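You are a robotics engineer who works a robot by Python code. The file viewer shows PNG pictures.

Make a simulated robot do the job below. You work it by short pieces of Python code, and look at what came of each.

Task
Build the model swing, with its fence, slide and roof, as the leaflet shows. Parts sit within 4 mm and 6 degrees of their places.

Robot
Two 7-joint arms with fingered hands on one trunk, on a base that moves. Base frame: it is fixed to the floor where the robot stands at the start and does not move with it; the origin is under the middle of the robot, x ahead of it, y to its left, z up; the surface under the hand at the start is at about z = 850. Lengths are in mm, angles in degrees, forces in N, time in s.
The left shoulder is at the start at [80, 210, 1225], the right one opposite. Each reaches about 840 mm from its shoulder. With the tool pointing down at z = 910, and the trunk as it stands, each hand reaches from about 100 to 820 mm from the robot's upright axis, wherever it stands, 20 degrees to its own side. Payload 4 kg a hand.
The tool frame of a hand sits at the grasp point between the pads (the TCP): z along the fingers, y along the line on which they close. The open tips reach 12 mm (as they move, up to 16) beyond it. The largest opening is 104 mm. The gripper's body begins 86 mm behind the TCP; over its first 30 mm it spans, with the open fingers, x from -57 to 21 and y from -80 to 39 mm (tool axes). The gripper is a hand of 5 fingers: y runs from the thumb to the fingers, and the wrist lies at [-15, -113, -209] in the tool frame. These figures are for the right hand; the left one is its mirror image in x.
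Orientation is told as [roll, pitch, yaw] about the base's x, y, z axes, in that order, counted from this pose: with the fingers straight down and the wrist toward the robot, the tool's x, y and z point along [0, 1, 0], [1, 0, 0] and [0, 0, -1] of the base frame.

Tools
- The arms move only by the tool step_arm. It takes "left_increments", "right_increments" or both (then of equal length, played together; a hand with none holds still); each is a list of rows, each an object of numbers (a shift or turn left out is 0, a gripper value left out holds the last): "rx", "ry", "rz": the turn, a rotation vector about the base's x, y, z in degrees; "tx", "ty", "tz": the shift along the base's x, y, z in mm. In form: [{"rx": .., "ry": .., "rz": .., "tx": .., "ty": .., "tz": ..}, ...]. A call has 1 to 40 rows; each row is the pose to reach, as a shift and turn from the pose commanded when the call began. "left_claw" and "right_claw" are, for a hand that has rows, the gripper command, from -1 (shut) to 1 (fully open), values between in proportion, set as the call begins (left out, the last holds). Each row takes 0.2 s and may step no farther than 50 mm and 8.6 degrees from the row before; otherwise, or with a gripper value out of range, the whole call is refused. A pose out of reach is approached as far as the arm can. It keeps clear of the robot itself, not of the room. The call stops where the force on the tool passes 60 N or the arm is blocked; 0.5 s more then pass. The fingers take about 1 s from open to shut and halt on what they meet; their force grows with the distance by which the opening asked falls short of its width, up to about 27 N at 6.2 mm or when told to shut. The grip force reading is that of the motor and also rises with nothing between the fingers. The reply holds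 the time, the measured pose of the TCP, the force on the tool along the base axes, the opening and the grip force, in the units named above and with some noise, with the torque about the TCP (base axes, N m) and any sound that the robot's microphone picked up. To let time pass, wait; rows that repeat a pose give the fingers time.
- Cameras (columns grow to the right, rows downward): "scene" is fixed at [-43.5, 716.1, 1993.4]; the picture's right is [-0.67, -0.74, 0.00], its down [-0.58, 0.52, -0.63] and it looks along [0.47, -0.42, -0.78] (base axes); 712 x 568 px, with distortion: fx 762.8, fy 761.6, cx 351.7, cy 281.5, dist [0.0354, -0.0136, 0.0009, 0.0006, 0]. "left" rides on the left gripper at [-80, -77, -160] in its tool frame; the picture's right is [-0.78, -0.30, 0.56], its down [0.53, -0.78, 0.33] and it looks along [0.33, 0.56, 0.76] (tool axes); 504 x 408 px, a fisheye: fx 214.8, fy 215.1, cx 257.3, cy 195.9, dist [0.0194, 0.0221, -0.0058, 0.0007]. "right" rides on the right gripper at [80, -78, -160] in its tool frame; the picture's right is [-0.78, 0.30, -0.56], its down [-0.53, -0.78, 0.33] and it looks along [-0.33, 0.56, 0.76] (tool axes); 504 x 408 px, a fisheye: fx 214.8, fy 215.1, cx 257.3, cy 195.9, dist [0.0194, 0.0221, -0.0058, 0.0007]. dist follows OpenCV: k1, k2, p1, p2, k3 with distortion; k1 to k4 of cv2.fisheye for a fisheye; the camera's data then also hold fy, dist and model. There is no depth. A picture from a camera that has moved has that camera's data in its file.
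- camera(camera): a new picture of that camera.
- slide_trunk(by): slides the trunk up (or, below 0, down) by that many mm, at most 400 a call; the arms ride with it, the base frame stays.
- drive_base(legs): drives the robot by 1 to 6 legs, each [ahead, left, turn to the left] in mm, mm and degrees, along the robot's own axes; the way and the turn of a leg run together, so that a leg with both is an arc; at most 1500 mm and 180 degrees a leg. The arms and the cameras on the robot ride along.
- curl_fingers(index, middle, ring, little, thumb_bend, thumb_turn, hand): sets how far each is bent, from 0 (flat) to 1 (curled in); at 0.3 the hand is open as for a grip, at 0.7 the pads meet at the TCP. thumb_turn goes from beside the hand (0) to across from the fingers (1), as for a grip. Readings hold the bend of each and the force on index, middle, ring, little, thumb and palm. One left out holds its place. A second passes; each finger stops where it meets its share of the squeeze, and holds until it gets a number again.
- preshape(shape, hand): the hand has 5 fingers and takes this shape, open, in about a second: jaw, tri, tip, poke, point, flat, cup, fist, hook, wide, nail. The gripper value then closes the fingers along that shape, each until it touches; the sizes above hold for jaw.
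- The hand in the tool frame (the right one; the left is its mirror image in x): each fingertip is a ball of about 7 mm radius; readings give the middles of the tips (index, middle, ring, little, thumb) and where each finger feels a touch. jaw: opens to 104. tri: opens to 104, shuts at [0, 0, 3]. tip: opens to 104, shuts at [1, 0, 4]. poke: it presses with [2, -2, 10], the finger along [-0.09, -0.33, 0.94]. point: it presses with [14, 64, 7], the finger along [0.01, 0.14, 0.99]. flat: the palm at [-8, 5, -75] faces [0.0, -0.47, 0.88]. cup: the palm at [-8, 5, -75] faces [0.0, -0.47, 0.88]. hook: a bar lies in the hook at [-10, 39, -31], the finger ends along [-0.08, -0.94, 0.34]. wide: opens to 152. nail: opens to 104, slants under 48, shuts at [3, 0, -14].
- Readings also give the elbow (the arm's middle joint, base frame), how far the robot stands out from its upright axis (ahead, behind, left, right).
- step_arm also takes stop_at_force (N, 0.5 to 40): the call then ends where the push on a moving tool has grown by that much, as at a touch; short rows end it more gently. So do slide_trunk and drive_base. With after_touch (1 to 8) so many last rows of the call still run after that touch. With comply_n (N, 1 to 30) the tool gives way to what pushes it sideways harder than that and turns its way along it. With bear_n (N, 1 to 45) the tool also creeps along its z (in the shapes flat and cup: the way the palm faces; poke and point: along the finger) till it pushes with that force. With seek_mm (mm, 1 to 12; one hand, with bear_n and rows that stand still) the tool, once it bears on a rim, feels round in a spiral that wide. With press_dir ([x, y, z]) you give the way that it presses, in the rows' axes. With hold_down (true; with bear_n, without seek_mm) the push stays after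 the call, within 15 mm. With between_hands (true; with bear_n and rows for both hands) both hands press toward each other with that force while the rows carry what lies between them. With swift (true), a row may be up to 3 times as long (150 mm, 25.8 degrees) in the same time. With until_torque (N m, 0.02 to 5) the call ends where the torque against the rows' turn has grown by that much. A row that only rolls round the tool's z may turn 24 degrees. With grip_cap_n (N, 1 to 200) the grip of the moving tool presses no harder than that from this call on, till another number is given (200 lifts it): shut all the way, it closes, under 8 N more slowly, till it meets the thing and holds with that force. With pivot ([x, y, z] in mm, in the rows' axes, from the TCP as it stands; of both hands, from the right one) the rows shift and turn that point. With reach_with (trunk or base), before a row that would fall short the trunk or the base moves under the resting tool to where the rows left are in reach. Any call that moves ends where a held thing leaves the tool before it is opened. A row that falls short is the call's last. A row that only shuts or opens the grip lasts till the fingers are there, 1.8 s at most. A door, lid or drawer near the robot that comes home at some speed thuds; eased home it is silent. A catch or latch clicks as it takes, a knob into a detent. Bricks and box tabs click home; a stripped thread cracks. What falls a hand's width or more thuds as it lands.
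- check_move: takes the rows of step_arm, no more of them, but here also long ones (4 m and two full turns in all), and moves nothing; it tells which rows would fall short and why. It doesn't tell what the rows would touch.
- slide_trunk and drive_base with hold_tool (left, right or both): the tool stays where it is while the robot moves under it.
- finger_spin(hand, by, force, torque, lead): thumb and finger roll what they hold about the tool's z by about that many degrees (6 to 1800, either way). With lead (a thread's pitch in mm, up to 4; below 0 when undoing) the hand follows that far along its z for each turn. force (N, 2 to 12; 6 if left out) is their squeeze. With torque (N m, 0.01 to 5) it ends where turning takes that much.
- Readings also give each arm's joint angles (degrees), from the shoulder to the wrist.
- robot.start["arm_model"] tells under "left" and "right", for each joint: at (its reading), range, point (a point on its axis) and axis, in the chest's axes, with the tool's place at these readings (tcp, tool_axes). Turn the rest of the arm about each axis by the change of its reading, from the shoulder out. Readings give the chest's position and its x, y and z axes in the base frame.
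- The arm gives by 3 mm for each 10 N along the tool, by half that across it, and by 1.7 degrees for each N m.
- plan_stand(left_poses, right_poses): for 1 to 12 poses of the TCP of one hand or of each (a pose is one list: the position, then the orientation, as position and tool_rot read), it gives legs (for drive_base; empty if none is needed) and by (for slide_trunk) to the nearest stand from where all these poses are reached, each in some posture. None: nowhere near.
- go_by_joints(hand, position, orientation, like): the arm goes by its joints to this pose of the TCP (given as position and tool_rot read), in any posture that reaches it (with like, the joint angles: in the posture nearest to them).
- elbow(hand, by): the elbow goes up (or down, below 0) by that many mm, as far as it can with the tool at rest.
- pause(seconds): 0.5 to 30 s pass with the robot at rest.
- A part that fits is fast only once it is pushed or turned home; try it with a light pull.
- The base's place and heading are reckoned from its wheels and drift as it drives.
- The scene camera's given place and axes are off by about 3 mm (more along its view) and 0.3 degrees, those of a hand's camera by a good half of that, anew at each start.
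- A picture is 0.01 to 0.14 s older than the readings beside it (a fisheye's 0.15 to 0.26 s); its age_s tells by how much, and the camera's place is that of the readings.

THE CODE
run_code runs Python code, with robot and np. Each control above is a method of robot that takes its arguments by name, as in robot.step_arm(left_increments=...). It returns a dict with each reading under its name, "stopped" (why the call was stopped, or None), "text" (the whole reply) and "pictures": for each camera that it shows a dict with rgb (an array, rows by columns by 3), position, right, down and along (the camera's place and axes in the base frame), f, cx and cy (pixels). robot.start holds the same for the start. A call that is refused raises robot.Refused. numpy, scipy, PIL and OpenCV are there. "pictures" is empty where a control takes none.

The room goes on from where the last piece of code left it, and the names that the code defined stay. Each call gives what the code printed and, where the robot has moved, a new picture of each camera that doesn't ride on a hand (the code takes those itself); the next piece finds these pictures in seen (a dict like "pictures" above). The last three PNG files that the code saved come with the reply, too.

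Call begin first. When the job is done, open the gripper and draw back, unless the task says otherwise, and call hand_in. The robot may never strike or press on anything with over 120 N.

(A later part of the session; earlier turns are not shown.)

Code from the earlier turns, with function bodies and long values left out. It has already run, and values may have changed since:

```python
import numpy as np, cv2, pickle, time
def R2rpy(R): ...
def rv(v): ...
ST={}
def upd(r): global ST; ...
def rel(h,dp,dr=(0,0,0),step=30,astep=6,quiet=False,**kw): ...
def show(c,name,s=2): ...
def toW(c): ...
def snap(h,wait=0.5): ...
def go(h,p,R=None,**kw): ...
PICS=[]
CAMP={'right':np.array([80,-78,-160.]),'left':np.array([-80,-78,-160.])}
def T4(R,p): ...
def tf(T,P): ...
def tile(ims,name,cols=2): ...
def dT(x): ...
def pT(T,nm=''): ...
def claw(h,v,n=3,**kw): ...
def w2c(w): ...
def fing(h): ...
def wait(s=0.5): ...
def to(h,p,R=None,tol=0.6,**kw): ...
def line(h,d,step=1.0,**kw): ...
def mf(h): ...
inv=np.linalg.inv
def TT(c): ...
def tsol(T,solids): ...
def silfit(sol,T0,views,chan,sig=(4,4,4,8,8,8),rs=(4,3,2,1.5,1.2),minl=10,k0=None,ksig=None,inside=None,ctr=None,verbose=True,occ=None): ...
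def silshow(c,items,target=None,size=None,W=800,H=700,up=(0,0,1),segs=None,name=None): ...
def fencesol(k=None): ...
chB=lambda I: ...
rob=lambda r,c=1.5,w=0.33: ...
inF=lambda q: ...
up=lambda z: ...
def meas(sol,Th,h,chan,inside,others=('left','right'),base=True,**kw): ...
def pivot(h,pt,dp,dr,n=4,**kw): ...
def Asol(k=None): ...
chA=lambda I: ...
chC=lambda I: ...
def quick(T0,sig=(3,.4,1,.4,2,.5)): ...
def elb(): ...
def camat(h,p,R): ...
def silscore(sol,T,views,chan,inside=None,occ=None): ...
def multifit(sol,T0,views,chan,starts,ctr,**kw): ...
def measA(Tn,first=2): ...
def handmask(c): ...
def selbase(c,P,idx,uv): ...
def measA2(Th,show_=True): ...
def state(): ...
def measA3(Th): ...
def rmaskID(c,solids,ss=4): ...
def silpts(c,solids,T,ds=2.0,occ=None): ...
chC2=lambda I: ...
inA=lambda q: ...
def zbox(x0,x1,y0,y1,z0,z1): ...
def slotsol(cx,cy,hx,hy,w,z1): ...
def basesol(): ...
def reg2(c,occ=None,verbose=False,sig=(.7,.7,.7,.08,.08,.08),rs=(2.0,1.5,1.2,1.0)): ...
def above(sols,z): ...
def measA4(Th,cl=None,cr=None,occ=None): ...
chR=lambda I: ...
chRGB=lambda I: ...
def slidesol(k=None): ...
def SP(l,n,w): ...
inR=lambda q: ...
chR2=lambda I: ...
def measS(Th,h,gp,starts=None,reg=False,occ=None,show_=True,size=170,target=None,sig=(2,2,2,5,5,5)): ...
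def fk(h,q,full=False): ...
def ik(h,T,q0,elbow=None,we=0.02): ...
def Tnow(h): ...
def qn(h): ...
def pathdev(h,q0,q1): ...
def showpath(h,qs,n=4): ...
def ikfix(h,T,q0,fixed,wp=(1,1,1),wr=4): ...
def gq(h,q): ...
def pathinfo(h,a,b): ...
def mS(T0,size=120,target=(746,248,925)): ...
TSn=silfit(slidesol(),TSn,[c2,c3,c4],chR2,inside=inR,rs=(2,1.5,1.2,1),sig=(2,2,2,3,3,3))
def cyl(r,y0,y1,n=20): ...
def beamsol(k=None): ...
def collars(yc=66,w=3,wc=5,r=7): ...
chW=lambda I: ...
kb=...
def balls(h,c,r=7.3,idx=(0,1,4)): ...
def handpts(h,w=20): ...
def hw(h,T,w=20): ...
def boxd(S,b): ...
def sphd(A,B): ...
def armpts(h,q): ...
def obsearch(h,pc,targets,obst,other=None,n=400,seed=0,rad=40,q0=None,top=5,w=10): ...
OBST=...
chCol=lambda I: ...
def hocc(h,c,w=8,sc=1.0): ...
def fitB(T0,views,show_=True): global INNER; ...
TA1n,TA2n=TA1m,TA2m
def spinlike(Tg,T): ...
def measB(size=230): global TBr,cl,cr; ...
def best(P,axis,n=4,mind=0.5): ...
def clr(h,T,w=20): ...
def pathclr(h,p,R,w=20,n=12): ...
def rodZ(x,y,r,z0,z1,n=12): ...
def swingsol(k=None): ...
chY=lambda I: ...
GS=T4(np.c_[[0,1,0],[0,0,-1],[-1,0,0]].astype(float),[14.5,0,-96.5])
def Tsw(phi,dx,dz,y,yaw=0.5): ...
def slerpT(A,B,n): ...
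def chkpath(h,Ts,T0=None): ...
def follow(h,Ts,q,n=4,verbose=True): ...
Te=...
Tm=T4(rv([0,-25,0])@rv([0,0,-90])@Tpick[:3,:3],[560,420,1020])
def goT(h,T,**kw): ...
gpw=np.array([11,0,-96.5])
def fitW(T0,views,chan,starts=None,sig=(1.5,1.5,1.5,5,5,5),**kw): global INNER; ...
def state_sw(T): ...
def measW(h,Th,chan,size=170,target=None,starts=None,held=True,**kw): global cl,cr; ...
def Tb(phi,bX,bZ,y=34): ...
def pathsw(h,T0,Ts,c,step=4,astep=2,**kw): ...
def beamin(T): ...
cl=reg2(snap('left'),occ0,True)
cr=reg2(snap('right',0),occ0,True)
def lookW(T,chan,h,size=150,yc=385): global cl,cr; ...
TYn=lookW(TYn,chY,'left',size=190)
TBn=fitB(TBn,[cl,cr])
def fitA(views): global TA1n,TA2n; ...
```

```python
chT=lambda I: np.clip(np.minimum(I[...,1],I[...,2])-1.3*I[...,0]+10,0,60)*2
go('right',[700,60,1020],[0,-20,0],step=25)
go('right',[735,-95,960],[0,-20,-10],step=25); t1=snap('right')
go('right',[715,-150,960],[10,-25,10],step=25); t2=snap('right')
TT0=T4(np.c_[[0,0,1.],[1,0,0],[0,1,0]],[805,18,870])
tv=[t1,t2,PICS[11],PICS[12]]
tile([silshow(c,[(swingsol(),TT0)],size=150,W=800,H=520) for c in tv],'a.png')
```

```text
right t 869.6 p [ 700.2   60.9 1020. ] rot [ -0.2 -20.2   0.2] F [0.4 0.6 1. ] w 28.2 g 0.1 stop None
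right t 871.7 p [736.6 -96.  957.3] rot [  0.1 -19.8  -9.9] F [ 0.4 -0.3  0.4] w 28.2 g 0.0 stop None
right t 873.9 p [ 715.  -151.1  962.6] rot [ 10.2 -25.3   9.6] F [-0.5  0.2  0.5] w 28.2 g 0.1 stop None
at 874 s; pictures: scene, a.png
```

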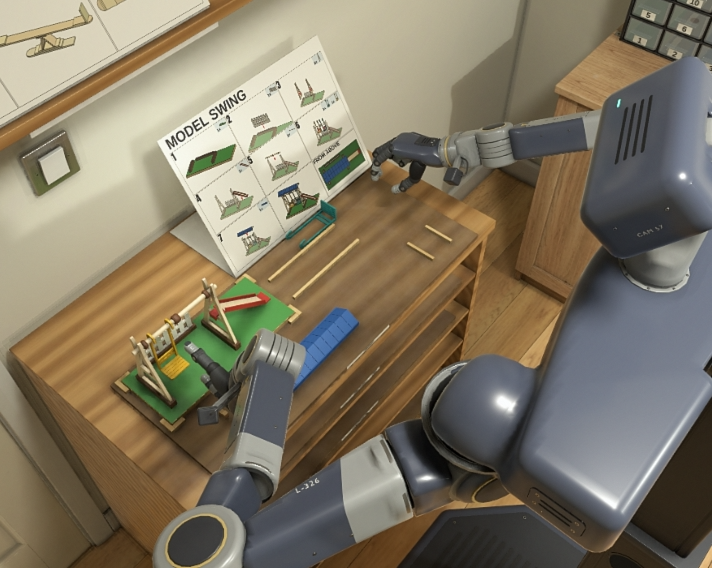

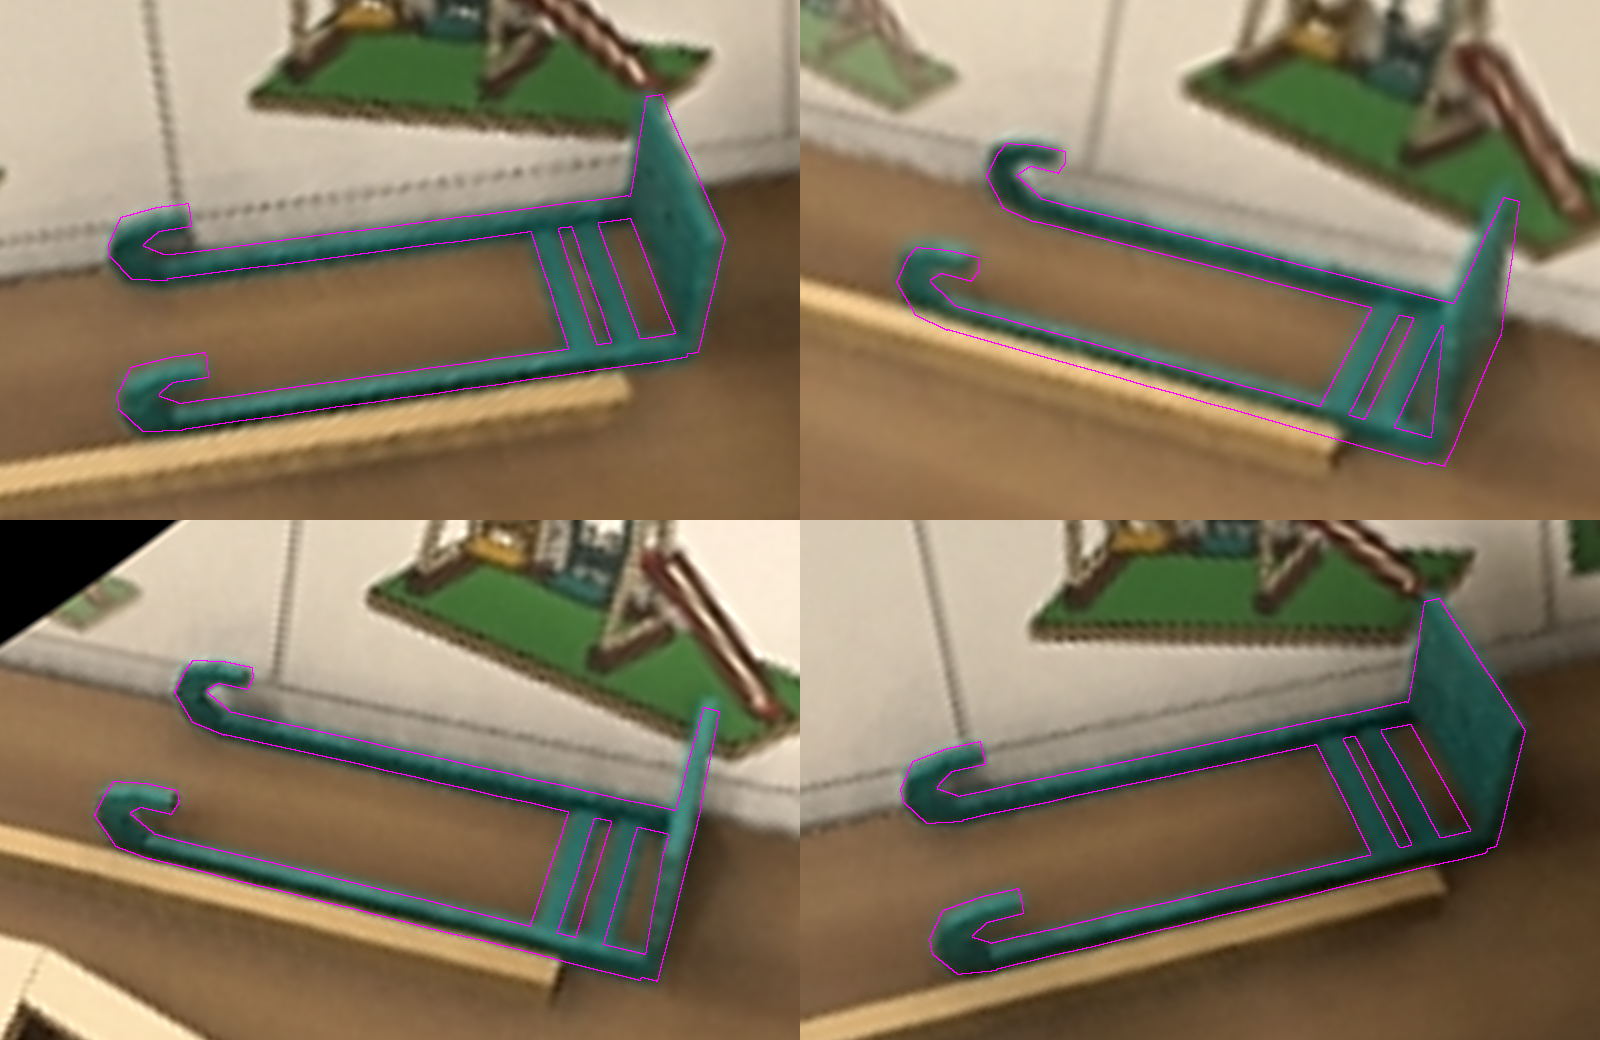

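```python
INNER=False; TT0=silfit(swingsol(),TT0,tv,chT,rs=(2,1.5,1.2,1),minl=6,sig=(1,2,2,2,1,1)); INNER=True; pT(TT0)
print(qn('right'))
for tilt in (12,20):
    GT=GS@T4(np.eye(3),[0,0,3.5])@T4(rv([0,tilt,0]),[0,0,0])@T4(np.eye(3),[0,0,-3.5])
    Tp=TT0@GT; print('tilt',tilt,np.round(Tp[:3,3]),np.round(Tp[:3,2],2),R2rpy(Tp[:3,:3]),'cam',np.round(tf(Tp,CAMP['right'])))
    Ta=Tsw(38,-60,-20,-34)@GT; Tb_=Tsw(14,0,0,-34)@GT; print(np.round(Tb_[:3,2],2),R2rpy(Ta[:3,:3]))
    for nm,T in (('pick',Tp),('pre',Ta),('hang',Tb_)):
        for q0_ in ([20,80,-90,60,60,-60,120],[20,80,-90,60,-120,60,-60],[20,80,-90,60,60,-60,-120],[20,80,-90,60,-100,60,60],[20,80,-90,60,100,60,-60],[20,40,-40,60,0,-60,150]):
            q,e,err=ik('right',T,q0_,elbow=np.array([420,-200,1150.]),we=.01); print(nm,np.round(q),np.round(e),err)
```

```text
sil [-0.19  0.18 -0.3   0.15 -0.31  0.11 -0.29] n [396, 351, 488, 467] med [0.37, 0.41, 0.21, 0.2] sd [0.24 0.21 0.09 0.2  0.23 0.2 ]
 o [805.1   17.71 869.63] X [0.002, 0.005, 1.0] Y [1.0, 0.003, -0.002] Z [-0.003, 1.0, -0.005]
[  67.9   82.2 -115.3   87.8   15.8   -4.2   78.9]
tilt 12 [805. -79. 885.] [ 0.21 -0.   -0.98] [ 11.89  -0.31 -89.85] cam [ 850.    0. 1057.]
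[ 0.95 -0.2  -0.24] [  12.    52.  -179.5]
pick [ -2.  71. -78.  19.  34. -82. 123.] [ 481.  -87. 1155.] 0.1
pick [  -2.   71.  -79.   19. -146.   82.  -57.] [ 481.  -87. 1155.] 0.1
pick [   7.   90. -144.   68.   60.  -63. -169.] [ 494. -130. 1271.] 166.6
pick [  -2.   71.  -79.   19. -145.   82.  -57.] [ 481.  -87. 1156.] 0.1
pick [ -8.  64. -22.  19. 161.  83. -66.] [ 459.  -49. 1110.] 0.0
pick [ -3.  70. -76.  19.  31. -82. 122.] [ 480.  -86. 1152.] 0.1
pre [-76.  96. 131.  76. -90. -32. 169.] [ 257.  213. 1303.] 146.7
pre [ -40.   72.  -73.   29. -130.   86.   77.] [ 428.   91. 1161.] 0.1
pre [ -40.   72.  -73.   28.   50.  -86. -103.] [ 428.   91. 1162.] 0.1
pre [ -40.   73.  -73.   29. -130.   86.   77.] [ 428.   91. 1162.] 0.1
pre [ -40.   73.  -74.   28.   51.  -86. -103.] [ 429.   91. 1163.] 0.1
pre [-76.  96. 131.  76. -90. -32. 169.] [ 257.  213. 1303.] 146.7
hang [-68.  89. 140.  63. -90.  -1. 169.] [ 299.  205. 1269.] 129.1
hang [ -49.   71.  -73.    9. -151.   66.   82.] [ 399.  120. 1152.] 0.2
hang [-49.  71. -73.   9.  29. -66. -98.] [ 398.  120. 1152.] 0.2
hang [ -49.   71.  -73.    9. -151.   66.   82.] [ 399.  120. 1152.] 0.2
hang [-49.  71. -74.   9.  30. -66. -98.] [ 399.  120. 1153.] 0.2
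hang [-68.  89. 140.  63. -90.  -1. 169.] [ 299.  205. 1269.] 129.1
tilt 20 [804. -79. 884.] [ 0.34 -0.   -0.94] [ 19.89  -0.31 -89.85] cam [ 825.    0. 1062.]
[ 0.91 -0.33 -0.23] [  20.    52.  -179.5]
pick [  5.  68. -83.  34.  30. -83. 134.] [ 473. -124. 1144.] 0.0
pick [   5.   68.  -83.   34. -150.   83.  -46.] [ 473. -124. 1144.] 0.0
pick [   7.   88. -144.   66.   59.  -63. -169.] [ 495. -128. 1265.] 128.7
pick [   5.   68.  -84.   34. -149.   82.  -46.] [ 473. -124. 1145.] 0.0
pick [ -4.  56. -28.  34. 161.  84. -61.] [ 437.  -70. 1075.] 0.0
pick [  5.  68. -82.  34.  29. -83. 134.] [ 472. -123. 1141.] 0.0
pre [-75.  98. 137.  78. -90. -25. 169.] [ 263.  210. 1315.] 182.8
pre [ -53.   76.  -70.    5. -130.   85.   74.] [ 389.  141. 1180.] 2.1
pre [ -53.   76.  -70.    5.   50.  -85. -106.] [ 389.  141. 1180.] 2.2
pre [ -53.   76.  -71.    5. -130.   85.   74.] [ 389.  141. 1180.] 2.1
pre [ -53.   76.  -72.    5.   51.  -85. -106.] [ 389.  141. 1180.] 2.2
pre [-75.  98. 137.  78. -90. -25. 169.] [ 263.  210. 1315.] 182.8
hang [-55.  74. 144.   5.  -6.  63.  85.] [ 357.  169. 1192.] 25.6
hang [ -51.   72.  -76.    5. -148.   68.   86.] [ 392.  130. 1158.] 25.6
hang [-51.  71. -71.   5.  28. -68. -94.] [ 391.  130. 1156.] 25.7
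hang [ -51.   72.  -76.    5. -147.   68.   86.] [ 392.  130. 1158.] 25.6
hang [-51.  71. -72.   5.  29. -68. -94.] [ 391.  130. 1156.] 25.7
hang [-55.  74. 144.   5.  -6.  63.  85.] [ 357.  169. 1192.] 25.6
at 874 s; pictures: none, as the robot has not moved
```

```python
def Gt(tilt): return GS@T4(np.eye(3),[0,0,3.5])@T4(rv([0,tilt,0]),[0,0,0])@T4(np.eye(3),[0,0,-3.5])
GT=T4(np.eye(3),[1.5,0,0])@Gt(20); Tp=TT0@GT
claw('right',w2c(14),4,grip_cap_n=8)
go('right',[720,-90,990],[10,-15,-35],step=20); print(qn('right'))
T_=up(30)@Tp; T_[:3,3]-=Tp[:3,2]*0
print(pathclr('right',T_[:3,3]+[-15,0,25],T_[:3,:3],14))
go('right',T_[:3,3]+[-15,0,25],T_[:3,:3],step=20); print(qn('right'))
cr=to('right',Tp[:3,3]-Tp[:3,2]*28,Tp[:3,:3],step=10); print(qn('right'))
INNER=False; TT1=silfit(swingsol(),TT0,[cr],chT,rs=(2,1.5,1.2,1),minl=6,sig=(.3,2,2,1,.2,.2)); INNER=True
print(tf(inv(TT1)@TT(cr),ST['right_fingertips'])[[0,1,4]])
silshow(cr,[(swingsol(),TT1)],size=150,W=1000,H=700,segs=balls('right',cr),name='a.png');0
```

```text
right t 878.0 p [719.3 -89.  989.9] rot [  9.7 -15.  -34.8] F [-1.   0.1 -0.5] w 15.1 g 0.1 stop None
[ 43.4  75.1 -97.8  95.7  21.1 -77.5 100. ]
[37, 188, 163, -4, 227]
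right t 880.6 p [788.5 -79.5 939.5] rot [ 20.   -0.3 -89.6] F [-0.4 -0.4  1.1] w 15.1 g 0.0 stop None
[ 12.1  70.2 -79.1  49.1  27.1 -93.6 132.8]
right at [794.81 -78.52 911.88] [ 20.14  -0.23 -89.66] err [-0.15 -0.06  0.39]
[ 10.   68.  -78.9  44.2  25.7 -89.4 133.3]
sil [-0.05 -0.44  0.23  0.51 -0.03  0.06 -0.56] n [276] med [0.21] sd [0.28 0.08 0.16 0.14 0.2  0.19]
[[  40.85   -0.43 -110.86]
 [  35.43  -16.23 -110.86]
 [  38.76   -8.96  -81.  ]]
at 884 s; pictures: scene, a.png
```

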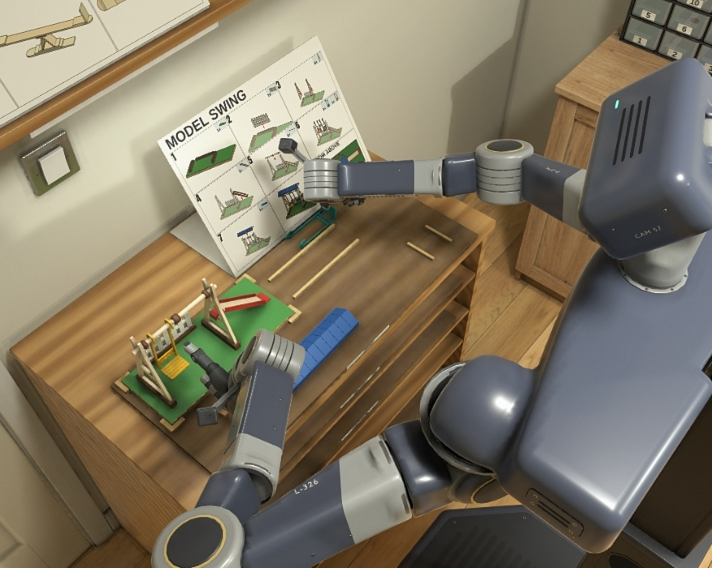

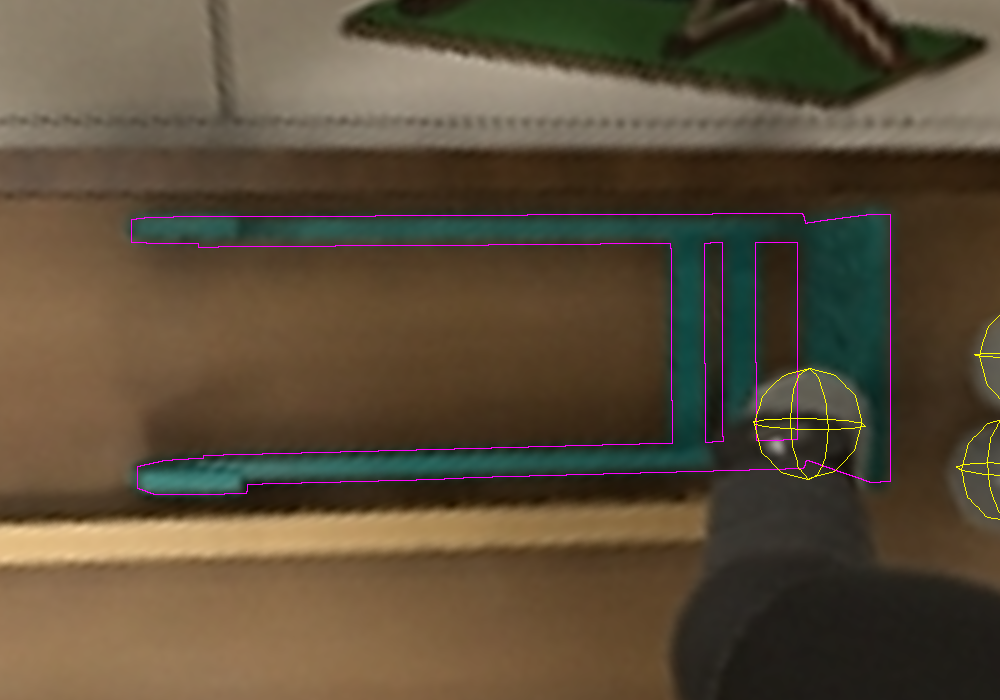

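```python
r=line('right',Tp[:3,2]*28+[-0.5,-1,0],step=2,stop_at_force=2.5)
claw('right',-1,6,grip_cap_n=8); fing('right'); print(ST['right_touch'])
r=line('right',[-1,0,18],step=2,stop_at_force=3); r=line('right',[-25,0,25],step=4); fing('right')
cr=snap('right'); TTr=inv(GT)
Tn=fitW(TT(cr)@TTr,[cr],chT,sig=(.7,.7,.7,5,5,5)); TTr=inv(TT(cr))@Tn; pT(Tn); pT(inv(TTr),'tool in swing')
silshow(cr,[(swingsol(),Tn)],size=150,W=1000,H=700,name='a.png');0
```

```text
right t 887.6 p [805.  -78.4 884.9] rot [ 20.2  -0.2 -89.7] F [ 0.6 -0.9  0.1] w 15.1 g 0.0 stop None
w 1.0 g 7.9 tips [[9.0, 5.7, 3.4], [-7.6, 4.7, 4.1], [-25.5, -5.8, -63.8], [-36.7, -5.9, -69.4], [0.3, -7.5, 1.9]] ff [3.1, 4.1, 0.1, 0.0, 7.2, 0.1]
[[9.0, 1.4, 3.5], [-7.4, 0.0, 4.0], None, None, [-0.3, -3.0, 3.3]]
right t 892.4 p [803.3 -78.7 904.5] rot [ 20.2  -0.3 -89.7] F [ 1.   0.3 -1.6] w 1.0 g 8.3 stop None
right t 894.6 p [776.7 -79.4 928.7] rot [ 20.2  -0.3 -89.7] F [-1.2 -0.   0.4] w 1.0 g 7.6 stop None
w 1.0 g 7.6 tips [[9.0, 5.7, 3.4], [-7.6, 4.7, 4.1], [-25.1, -4.0, -64.9], [-36.9, -5.5, -71.0], [0.3, -7.5, 1.9]] ff [3.2, 4.1, 0.1, 0.0, 7.2, 0.0]
scores [43, 72, 61, 70, 45, 47, 76, 77, 65]
 o [783.6   18.29 919.79] X [0.003, -0.077, 0.997] Y [0.999, -0.054, -0.007] Z [0.055, 0.996, 0.076]
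tool in swing o [ 15.88  -1.36 -97.25] X [0.345, 0.935, 0.083] Y [0.081, 0.059, -0.995] Z [-0.935, 0.35, -0.056]
at 895 s; pictures: scene, a.png
```

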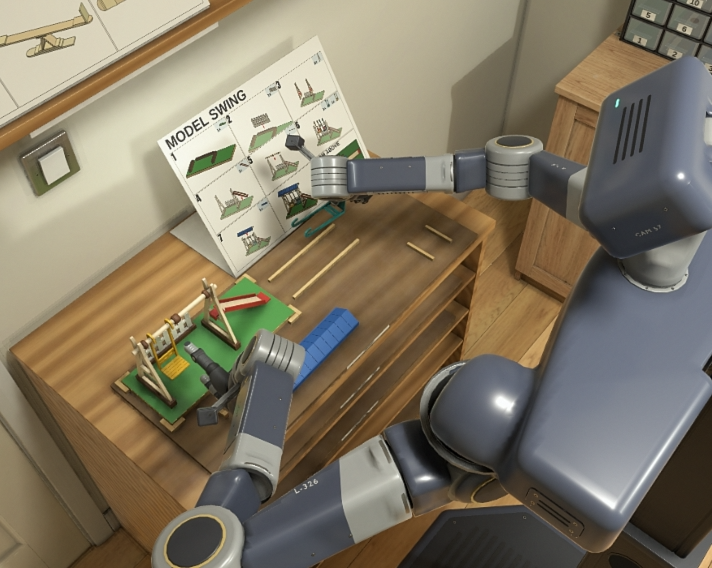

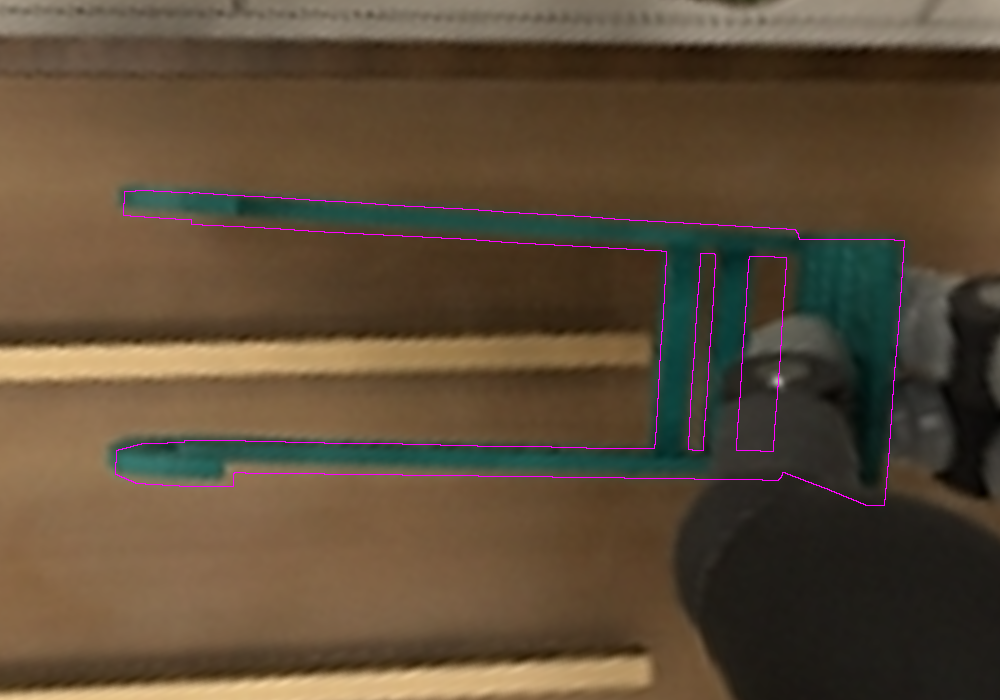

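```python
Tput=T4(np.c_[[0,0,1.],[0,1,0],[-1,0,0]],[572,-5,869.8])
Th_=up(45)@Tput@inv(TTr); print(Th_[:3,3],R2rpy(Th_[:3,:3]))
go('right',[720,-50,950],None,step=15)
goT('right',Th_,step=15,astep=4); print(qn('right'))
goT('right',up(15)@Tput@inv(TTr),step=6)
cr=snap('right'); cl=snap('left',0)
st3=[np.array([0,0,0,rx,ry,rz]) for rx in(0,-2,2) for ry in (0,-3,3) for rz in (0,-4.,4)]
Tn=fitW(TT(cr)@TTr,[cr],chT,starts=st3,sig=(.7,.7,.7,5,5,5)); TTr=inv(TT(cr))@Tn; pT(Tn); pT(inv(TTr),'tool in swing')
silshow(cr,[(swingsol(),Tn)],size=150,W=1000,H=700,name='a.png'); show(cl,'b.png')
```

```text
[669.25  -6.36 930.68] [20.27 -4.67  3.38]
right t 896.8 p [719.3 -49.  950.9] rot [ 20.2  -0.3 -89.7] F [ 0.2 -0.5 -0.4] w 0.2 g 8.1 stop None
right t 902.1 p [671.6  -7.3 930.6] rot [20.4 -4.4  3.2] F [-0.5 -0.  -0.9] w 0.2 g 8.0 stop None
[  51.9   79.8 -110.9   94.5   47.8  -29.9   69.8]
right t 904.0 p [668.4  -7.4 900.7] rot [20.1 -4.7  3.2] F [-0.1 -0.2  0.4] w 0.2 g 8.2 stop None
scores [34, 44, 40, 36, 45, 45, 34, 35, 35, 34, 37, 43, 35, 38, 41, 34, 36, 35, 44, 41, 40, 46, 45, 48, 39, 36, 38]
 o [570.34  -4.85 887.31] X [0.025, -0.019, 1.0] Y [0.002, 1.0, 0.019] Z [-1.0, 0.001, 0.025]
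tool in swing o [ 16.11  -1.31 -97.35] X [0.322, 0.943, 0.088] Y [0.102, 0.058, -0.993] Z [-0.941, 0.329, -0.078]
at 904 s; pictures: scene, a.png, b.png
```

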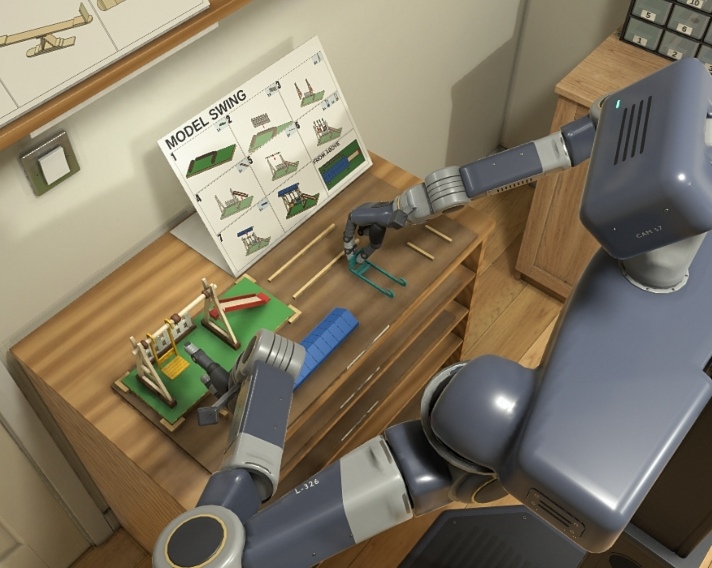

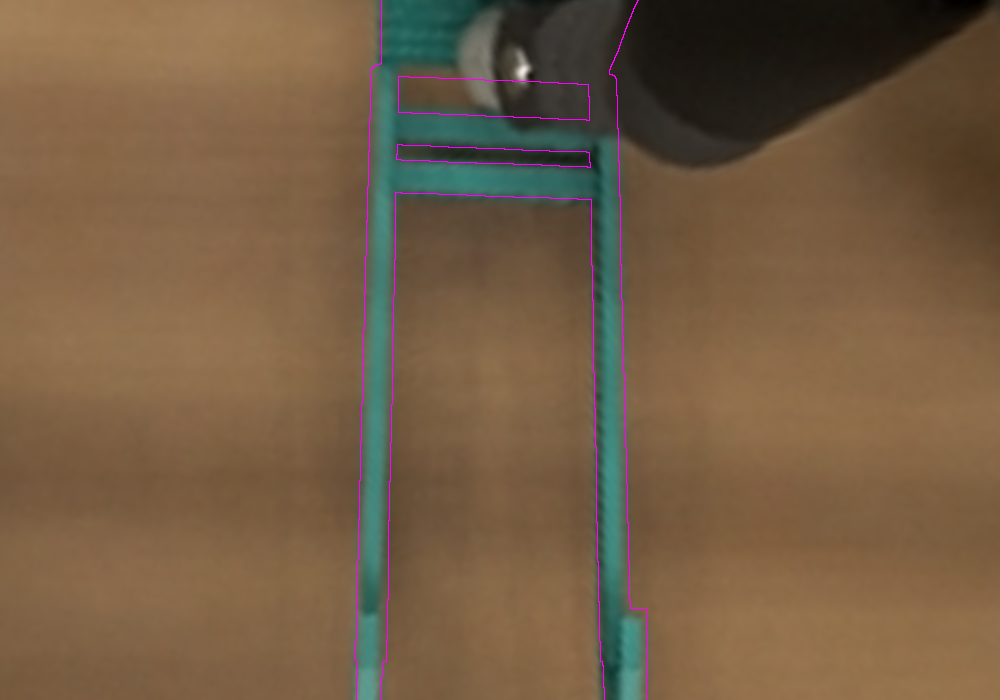

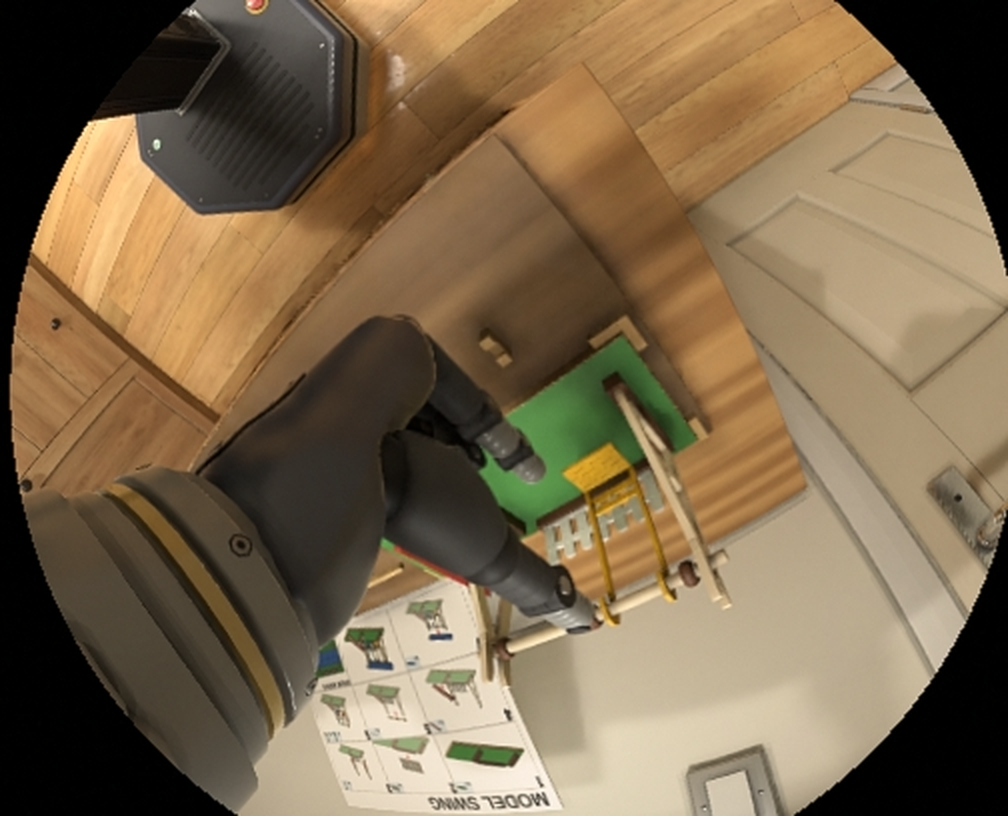

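```python
rel('right',[0,0,-10],[0,-1.0,0],step=2,quiet=True)
r=line('right',[0,0,-8],step=0.5,stop_at_force=1.5); print(mf('right'))
claw('right',w2c(16),4); fing('right')
line('right',[0,-6,24],step=3)
cr=snap('right')
Tn=fitW(Tput,[cr],chT,starts=[np.array([0,dy,dz,rx,0,0.]) for dy in(0,-2,2) for dz in (0,-2,2) for rx in (0,-2,2)],sig=(.1,3,3,3,.1,.1)); pT(Tn)
silshow(cr,[(swingsol(),Tn)],size=190,W=1000,H=900,name='a.png');0
```

```text
right t 909.4 p [668.1  -7.3 886.3] rot [20.2 -5.6  3.6] F [0.6 0.3 0.1] w 0.0 g 7.5 stop stopped in row 15 (right hand): the force on the tool changed by as much as was asked; the commanded pose now lies on the row's line, as far along as the tool got
[ 0.52 -0.2  -0.04]
w 16.9 g 0.0 tips [[9.0, 15.0, 4.6], [-7.7, 14.4, 3.4], [-25.2, -6.3, -56.7], [-36.1, -7.9, -62.4], [-0.2, -16.0, 2.9]] ff [0.0, 0.1, 0.0, 0.0, 0.0, 0.0]
right t 913.4 p [669.1 -12.8 908.8] rot [20.2 -5.6  3.6] F [-0.3 -0.1  0.3] w 16.9 g 0.0 stop None
scores [40, 43, 41, 42, 42, 41, 42, 43, 42, 42, 42, 43, 40, 41, 42, 42, 42, 41, 42, 41, 41, 42, 42, 42, 41, 41, 41]
 o [570.94  -6.27 869.77] X [-0.0, -0.0, 1.0] Y [-0.01, 1.0, 0.0] Z [-1.0, -0.01, -0.0]
at 914 s; pictures: scene, a.png
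```

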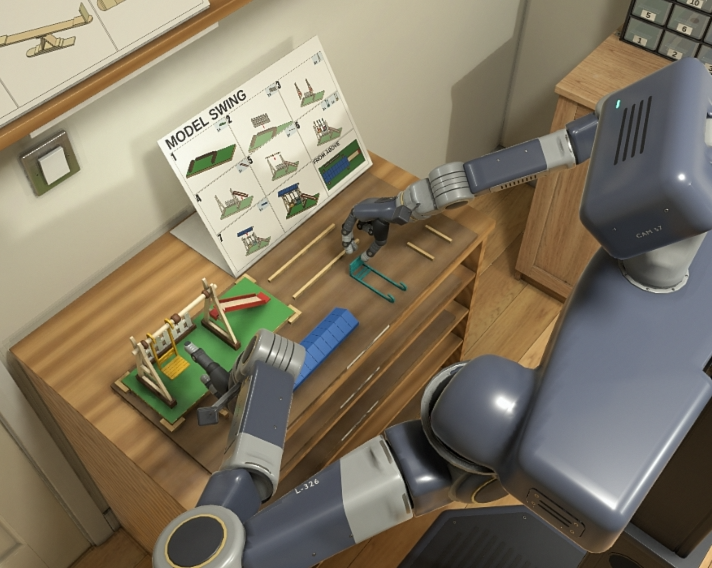

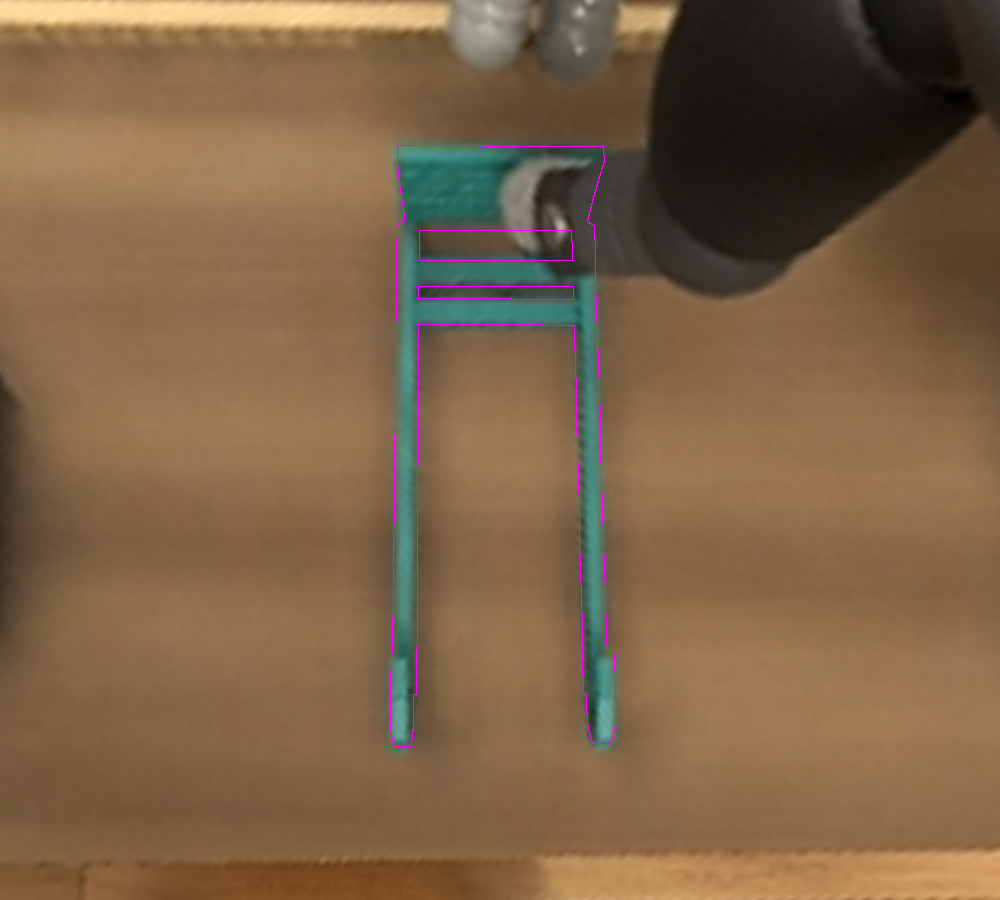

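```python
TT0=Tn.copy(); GT=Gt(-6); Tp=TT0@GT
Ta=Tsw(38,-48,-20,-34)@GT; Tb_=Tsw(14,0,0,-34)@GT; Tc=Tb(22,18,-17,-34)@GT
Tlr=T4(Tp[:3,:3],[620,20,1000]); Tmr=T4(rv([0,-25,0])@rv([0,0,90])@Tp[:3,:3],[560,120,1020]); Ter=T4(Ta[:3,:3],[580,300,980])
qq_=follow('right',[up(30)@Tp,Tp,Tlr,Tmr,Ter,Ta,Tc,Tb_],qn('right'))
goT('left',Te,step=20); upd(robot.preshape(shape='tri',hand='left')); claw('left',w2c(10),3)
goT('left',T4(Tm[:3,:3],[570,450,1020]),step=20); print(qn('left'))
oth=np.r_[hw('right',Ta,4),hw('right',Tb_,4),hw('right',Ter,4),hw('right',Tc,4),armpts('right',qq_)]
tgH=[[745,317,1020],[745,297,1000],[745,337,1000],[720,317,915],[770,317,985],[745,385,915]]
TsL=obsearch('left',[580,520,1040],tgH,OBST,oth,rad=50,n=200,top=8,w=10)
```

```text
[667.  -5. 914.] [-6. -0.  1.] q [  33.   82. -111.   92.   41.  -61.   76.] elb [ 436. -257. 1224.] err 0.0 marg 36 [12, 173, 129, 115, 321]
[667.  -5. 884.] [-6. -0.  1.] q [  32.   79. -113.   89.   37.  -59.   78.] elb [ 437. -252. 1206.] err 0.0 marg 34 [-9, 172, 128, 115, 342]
[ 620.   20. 1000.] [-6. -0.  1.] q [  34.   92. -102.  106.   50.  -75.   79.] elb [ 436. -260. 1269.] err 0.0 marg 32 [98, 208, 147, 162, 307]
[ 560.  120. 1020.] [-31.   0.  91.] q [  30.  115. -121.  116.   43.  -15.   27.] elb [ 420. -226. 1392.] err 0.0 marg 9 [115, 165, 167, 248, 344]
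[580. 300. 980.] [  -6.   52. -179.] q [ -24.  103. -123.   69.   99.  -59.  -94.] elb [ 471.   24. 1333.] err 0.0 marg 21 [66, 103, 138, 271, 332]
[627. 315. 917.] [  -6.   52. -179.] q [ -28.   91. -125.   51.   99.  -56. -104.] elb [ 471.   47. 1273.] err 0.0 marg 22 [3, 56, 93, 240, 330]
[719. 316. 929.] [  -6.   68. -179.] q [ -32.   88. -131.   39.   90.  -49. -103.] elb [ 462.   66. 1257.] err 0.0 marg 16 [8, -11, 22, 177, 320]
[708. 316. 914.] [  -6.   76. -179.] q [ -34.   87. -139.   44.   78.  -45.  -85.] elb [ 454.   80. 1255.] err 0.0 marg 8 [-11, -11, 27, 183, 371]
left t 916.1 p [580.4 386.  979.3] rot [   0.2   52.1 -179.8] F [-0.  -0.1 -0.3] w 52.9 g 0.1 stop None
left t 923.3 p [ 569.4  451.1 1019.8] rot [ 24.3  -2.  -87. ] F [-0.  -0.2 -0.1] w 9.8 g 0.0 stop None
[ 86.9  75.4 -86.4  97.2 111.8 -66.9 -91.2]
0 [757. 539. 961.] [ 46.   8. -66.] cam [ 573.  533. 1026.] clr 22 q [ 67.  71. -90.  70.  89. -35. -90.]
1 [720. 537. 952.] [ 32.   8. -63.] cam [ 554.  526. 1054.] clr 23 q [ 67.  74. -92.  71.  92. -45. -78.]
2 [726. 518. 939.] [ 22. -11. -69.] cam [ 566.  563. 1041.] clr 24 q [  61.   68.  -81.   51.  117.  -61. -103.]
3 [749. 540. 956.] [ 28. -12. -53.] cam [ 574.  532. 1041.] clr 39 q [ 67.  67. -84.  62. 108. -41. -86.]
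4 [690. 516. 926.] [ 13.  -1. -70.] cam [ 555.  553. 1062.] clr 23 q [ 62.  72. -87.  55. 112. -64. -92.]
5 [707. 540. 950.] [ 28.   5. -72.] cam [ 547.  561. 1061.] clr 35 q [ 67.  74. -88.  64. 105. -55. -95.]
6 [775. 515. 978.] [ 33. -17. -70.] cam [ 596.  558. 1042.] clr 22 q [  58.   67.  -74.   48.  122.  -56. -112.]
7 [753. 518. 989.] [ 36. -18. -69.] cam [ 569.  555. 1044.] clr 24 q [  66.   64.  -75.   59.  119.  -52. -109.]
at 923 s; pictures: scene
```

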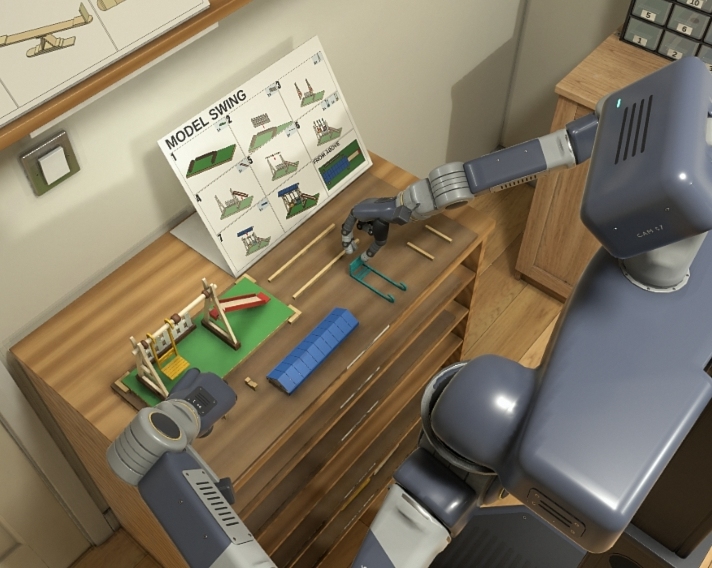

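```python
OL6=([742,535,975],[30,-14,-55])
print(pathclr('left',[640,545,1010],[28,-10,-65],10)); go('left',[640,545,1010],[28,-10,-65],step=25)
print(pathclr('left',*OL6,w=10)); go('left',*OL6,step=20); print(qn('left'))
go('right',Tp[:3,3]+[0,0,40],Tp[:3,:3],step=10,astep=5)
cr=to('right',Tp[:3,3]-Tp[:3,2]*26,Tp[:3,:3],step=10)
INNER=False; TT1=silfit(swingsol(),TT0,[cr],chT,rs=(2,1.5,1.2,1),minl=6,sig=(.3,2,2,1,.2,.2)); INNER=True
print(tf(inv(TT1)@TT(cr),ST['right_fingertips'])[[0,1,4]])
print(chkpath('right',[Tp,Tlr,Tmr,Ter,Ta,Tc,Tb_])[:300])
silshow(cr,[(swingsol(),TT1)],size=170,W=1000,H=800,segs=balls('right',cr),name='a.png'); show(snap('left',0),'b.png')
```

```text
[106, 73, 216, 352, 309]
left t 925.7 p [ 640.   544.3 1010.4] rot [ 28.2  -9.9 -65.2] F [ 0.   0.  -0.2] w 9.8 g 0.0 stop None
[71, 34, 212, 338, 299]
left t 927.6 p [741.7 535.2 973.2] rot [ 29.6 -14.2 -54.9] F [-0.2  0.2 -0.6] w 9.8 g 0.1 stop None
[ 70.5  66.8 -82.5  67.6 107.3 -41.2 -85.4]
right t 929.5 p [667.1  -3.9 925.4] rot [-6.  -0.4  0.5] F [-0.7  0.5  0.3] w 16.9 g 0.0 stop None
right at [668.11  -2.73 911.64] [-6.21  0.16  0.85] err [-0.72  0.55 -1.51]
sil [ 0.17 -0.72  0.57 -0.23 -0.06  0.01 -0.63] n [351] med [0.11] sd [0.27 0.15 0.16 0.16 0.19 0.18]
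[[  36.     12.07 -112.72]
 [  39.     -4.41 -112.27]
 [  38.81    2.84  -81.81]]
every row is in reach
right fingertips at the last pose, as now bent (base frame): [[660.0, 402.0, 897.0], [656.0, 419.0, 897.0], [601.0, 421.0, 934.0], [593.0, 431.0, 936.0], [664.0, 412.0, 927.0]]
at 933 s; pictures: scene, a.png, b.png
```

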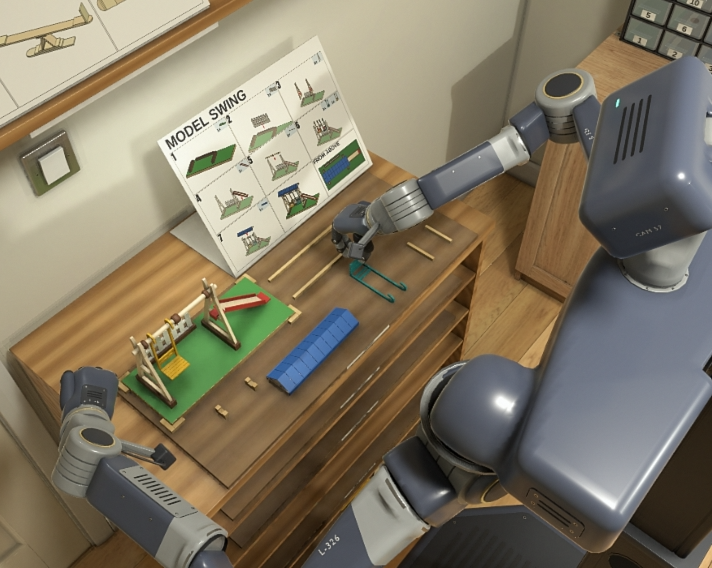

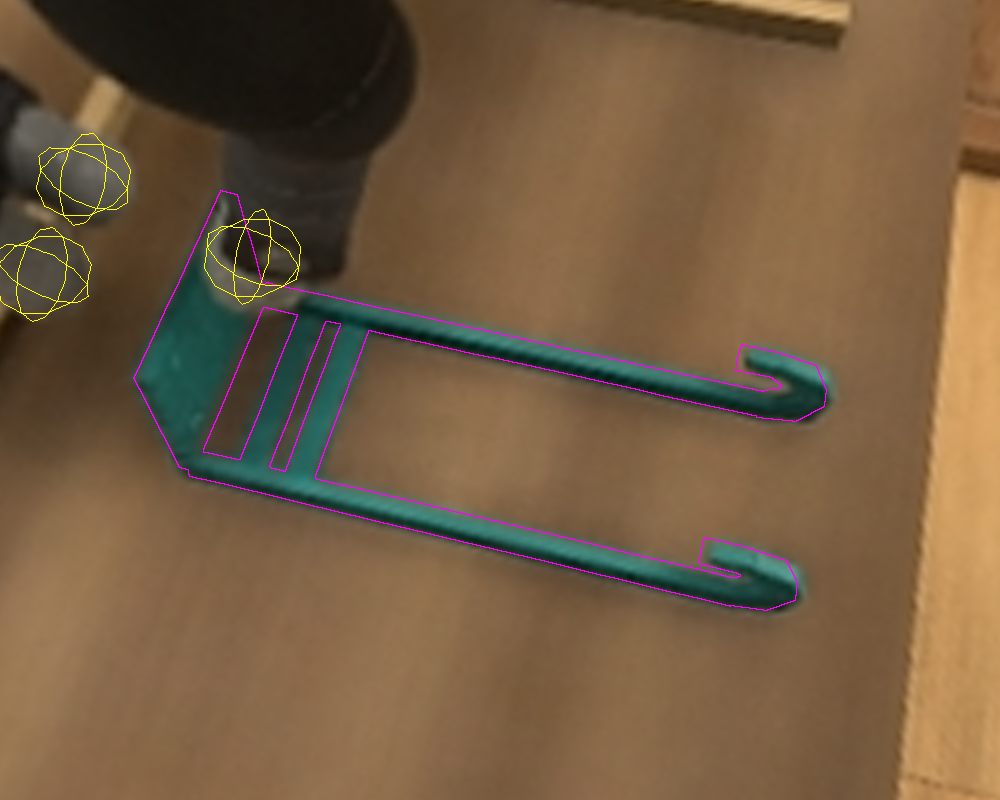

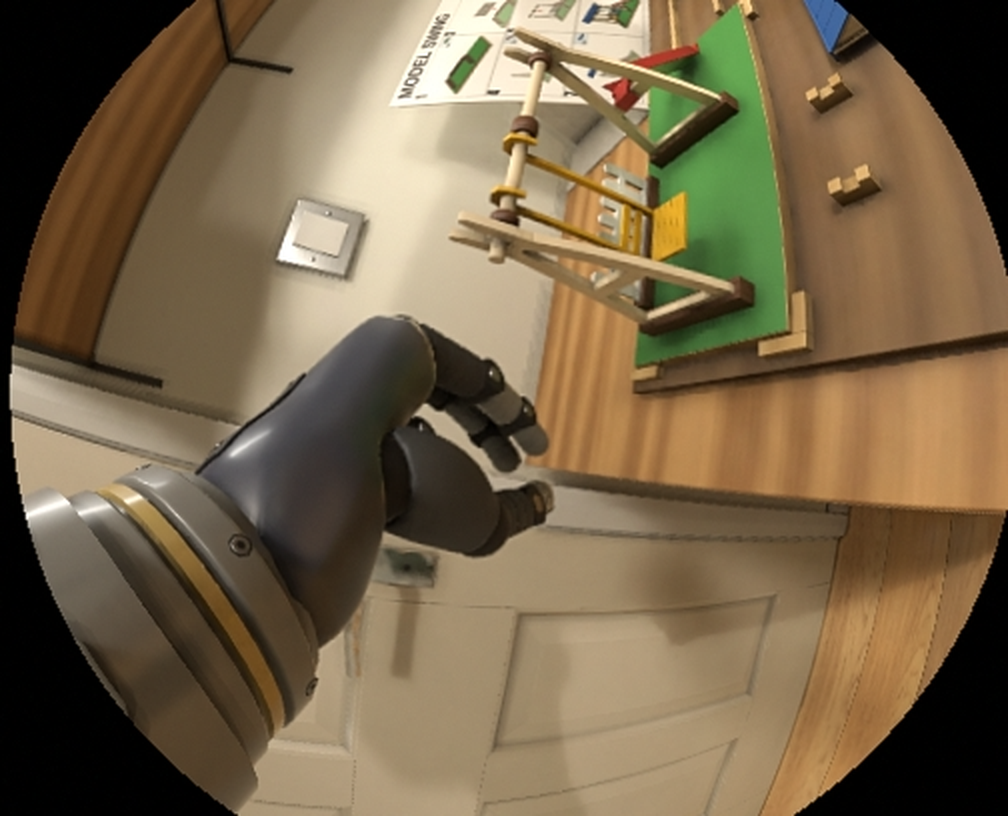

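```python
r=line('right',Tp[:3,2]*27+[0,-0.5,0],step=2,stop_at_force=2.5)
claw('right',-1,6,grip_cap_n=8); fing('right')
r=line('right',[-2,0,20],step=2,stop_at_force=3); fing('right')
assert ST['right_grasp_force']>5 and not r['stopped']
goT('right',Tlr,step=15); goT('right',Tmr,step=15,astep=4); print(qn('right')); goT('right',Ter,step=15,astep=4); print(qn('right')); elb(); fing('right')
TTr=inv(GT)@T4(np.eye(3),gpw)@dT(np.array([0,0,0,0,4,0.]))@T4(np.eye(3),-gpw)
goT('right',T4(Ta[:3,:3],[615,315,935]),step=12)
Tn,TTr,c=measW('right',TTr,chT,starts=st3); pT(inv(TTr),'tool in swing')
```

```text
right t 936.3 p [666.9  -6.7 884.4] rot [-6.3  0.2  0.9] F [-0.3 -0.2  0. ] w 16.9 g 0.0 stop None
w 0.0 g 8.0 tips [[9.2, 6.6, 4.2], [-9.5, 5.1, 4.0], [-26.1, -7.0, -62.8], [-35.2, -6.8, -69.6], [0.4, -6.9, 3.4]] ff [3.2, 3.9, 0.1, 0.0, 7.2, 0.1]
right t 941.0 p [665.8  -6.8 903.9] rot [-6.3  0.1  0.9] F [ 0.2  0.7 -0.2] w 1.0 g 7.3 stop None
w 1.0 g 7.3 tips [[9.2, 6.6, 4.2], [-9.5, 5.1, 4.0], [-24.7, -4.5, -64.7], [-37.2, -6.8, -69.5], [0.1, -7.8, 3.5]] ff [3.1, 3.8, 0.0, 0.1, 6.8, 0.1]
right t 943.4 p [619.6  19.8 999.9] rot [-5.7 -0.1  0.6] F [ 1.  -0.1 -0.1] w 1.4 g 8.0 stop None
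right t 949.5 p [ 560.6  120.5 1020.6] rot [-30.9   0.3  90.1] F [ 0.7  0.  -0.8] w 1.4 g 8.1 stop None
[ 40.7  86.7 -99.7 116.4  59.7 -40.3 -13.1]
right t 955.0 p [579.4 302.2 979.4] rot [  -5.7   51.6 -178.9] F [ 0.2 -0.1  0. ] w 1.9 g 8.0 stop None
[ -19.8   95.5 -111.1   70.    87.5  -67.1  -93.3]
elbows [ 275.14  609.04 1138.4 ] [ 482.85    8.28 1297.6 ]
w 1.9 g 8.0 tips [[8.6, 5.7, 3.2], [-9.3, 4.5, 3.2], [-24.5, -4.4, -65.1], [-37.2, -6.8, -69.5], [0.0, -7.3, 1.8]] ff [3.0, 3.4, 0.0, 0.0, 6.3, 0.0]
right t 956.8 p [615.2 313.6 934.1] rot [  -6.2   52.1 -179.7] F [-0.5  0.4  0.2] w 1.9 g 8.3 stop None
scores [244, 244, 245, 244, 242, 243, 244, 246, 244, 243, 246, 244, 246, 248, 241, 244, 244, 246, 241, 243, 243, 244, 242, 244, 242, 247, 242]
hooks (dx,y,dz) [[-63.5, -27.6, 2.0], [-66.5, -64.4, -0.6]] phi 35.6 roll -5.9
tool in swing o [ 13.6    0.55 -97.61] X [-0.13, 0.987, 0.095] Y [0.039, 0.101, -0.994] Z [-0.991, -0.125, -0.052]
at 957 s; pictures: scene, a.png
```

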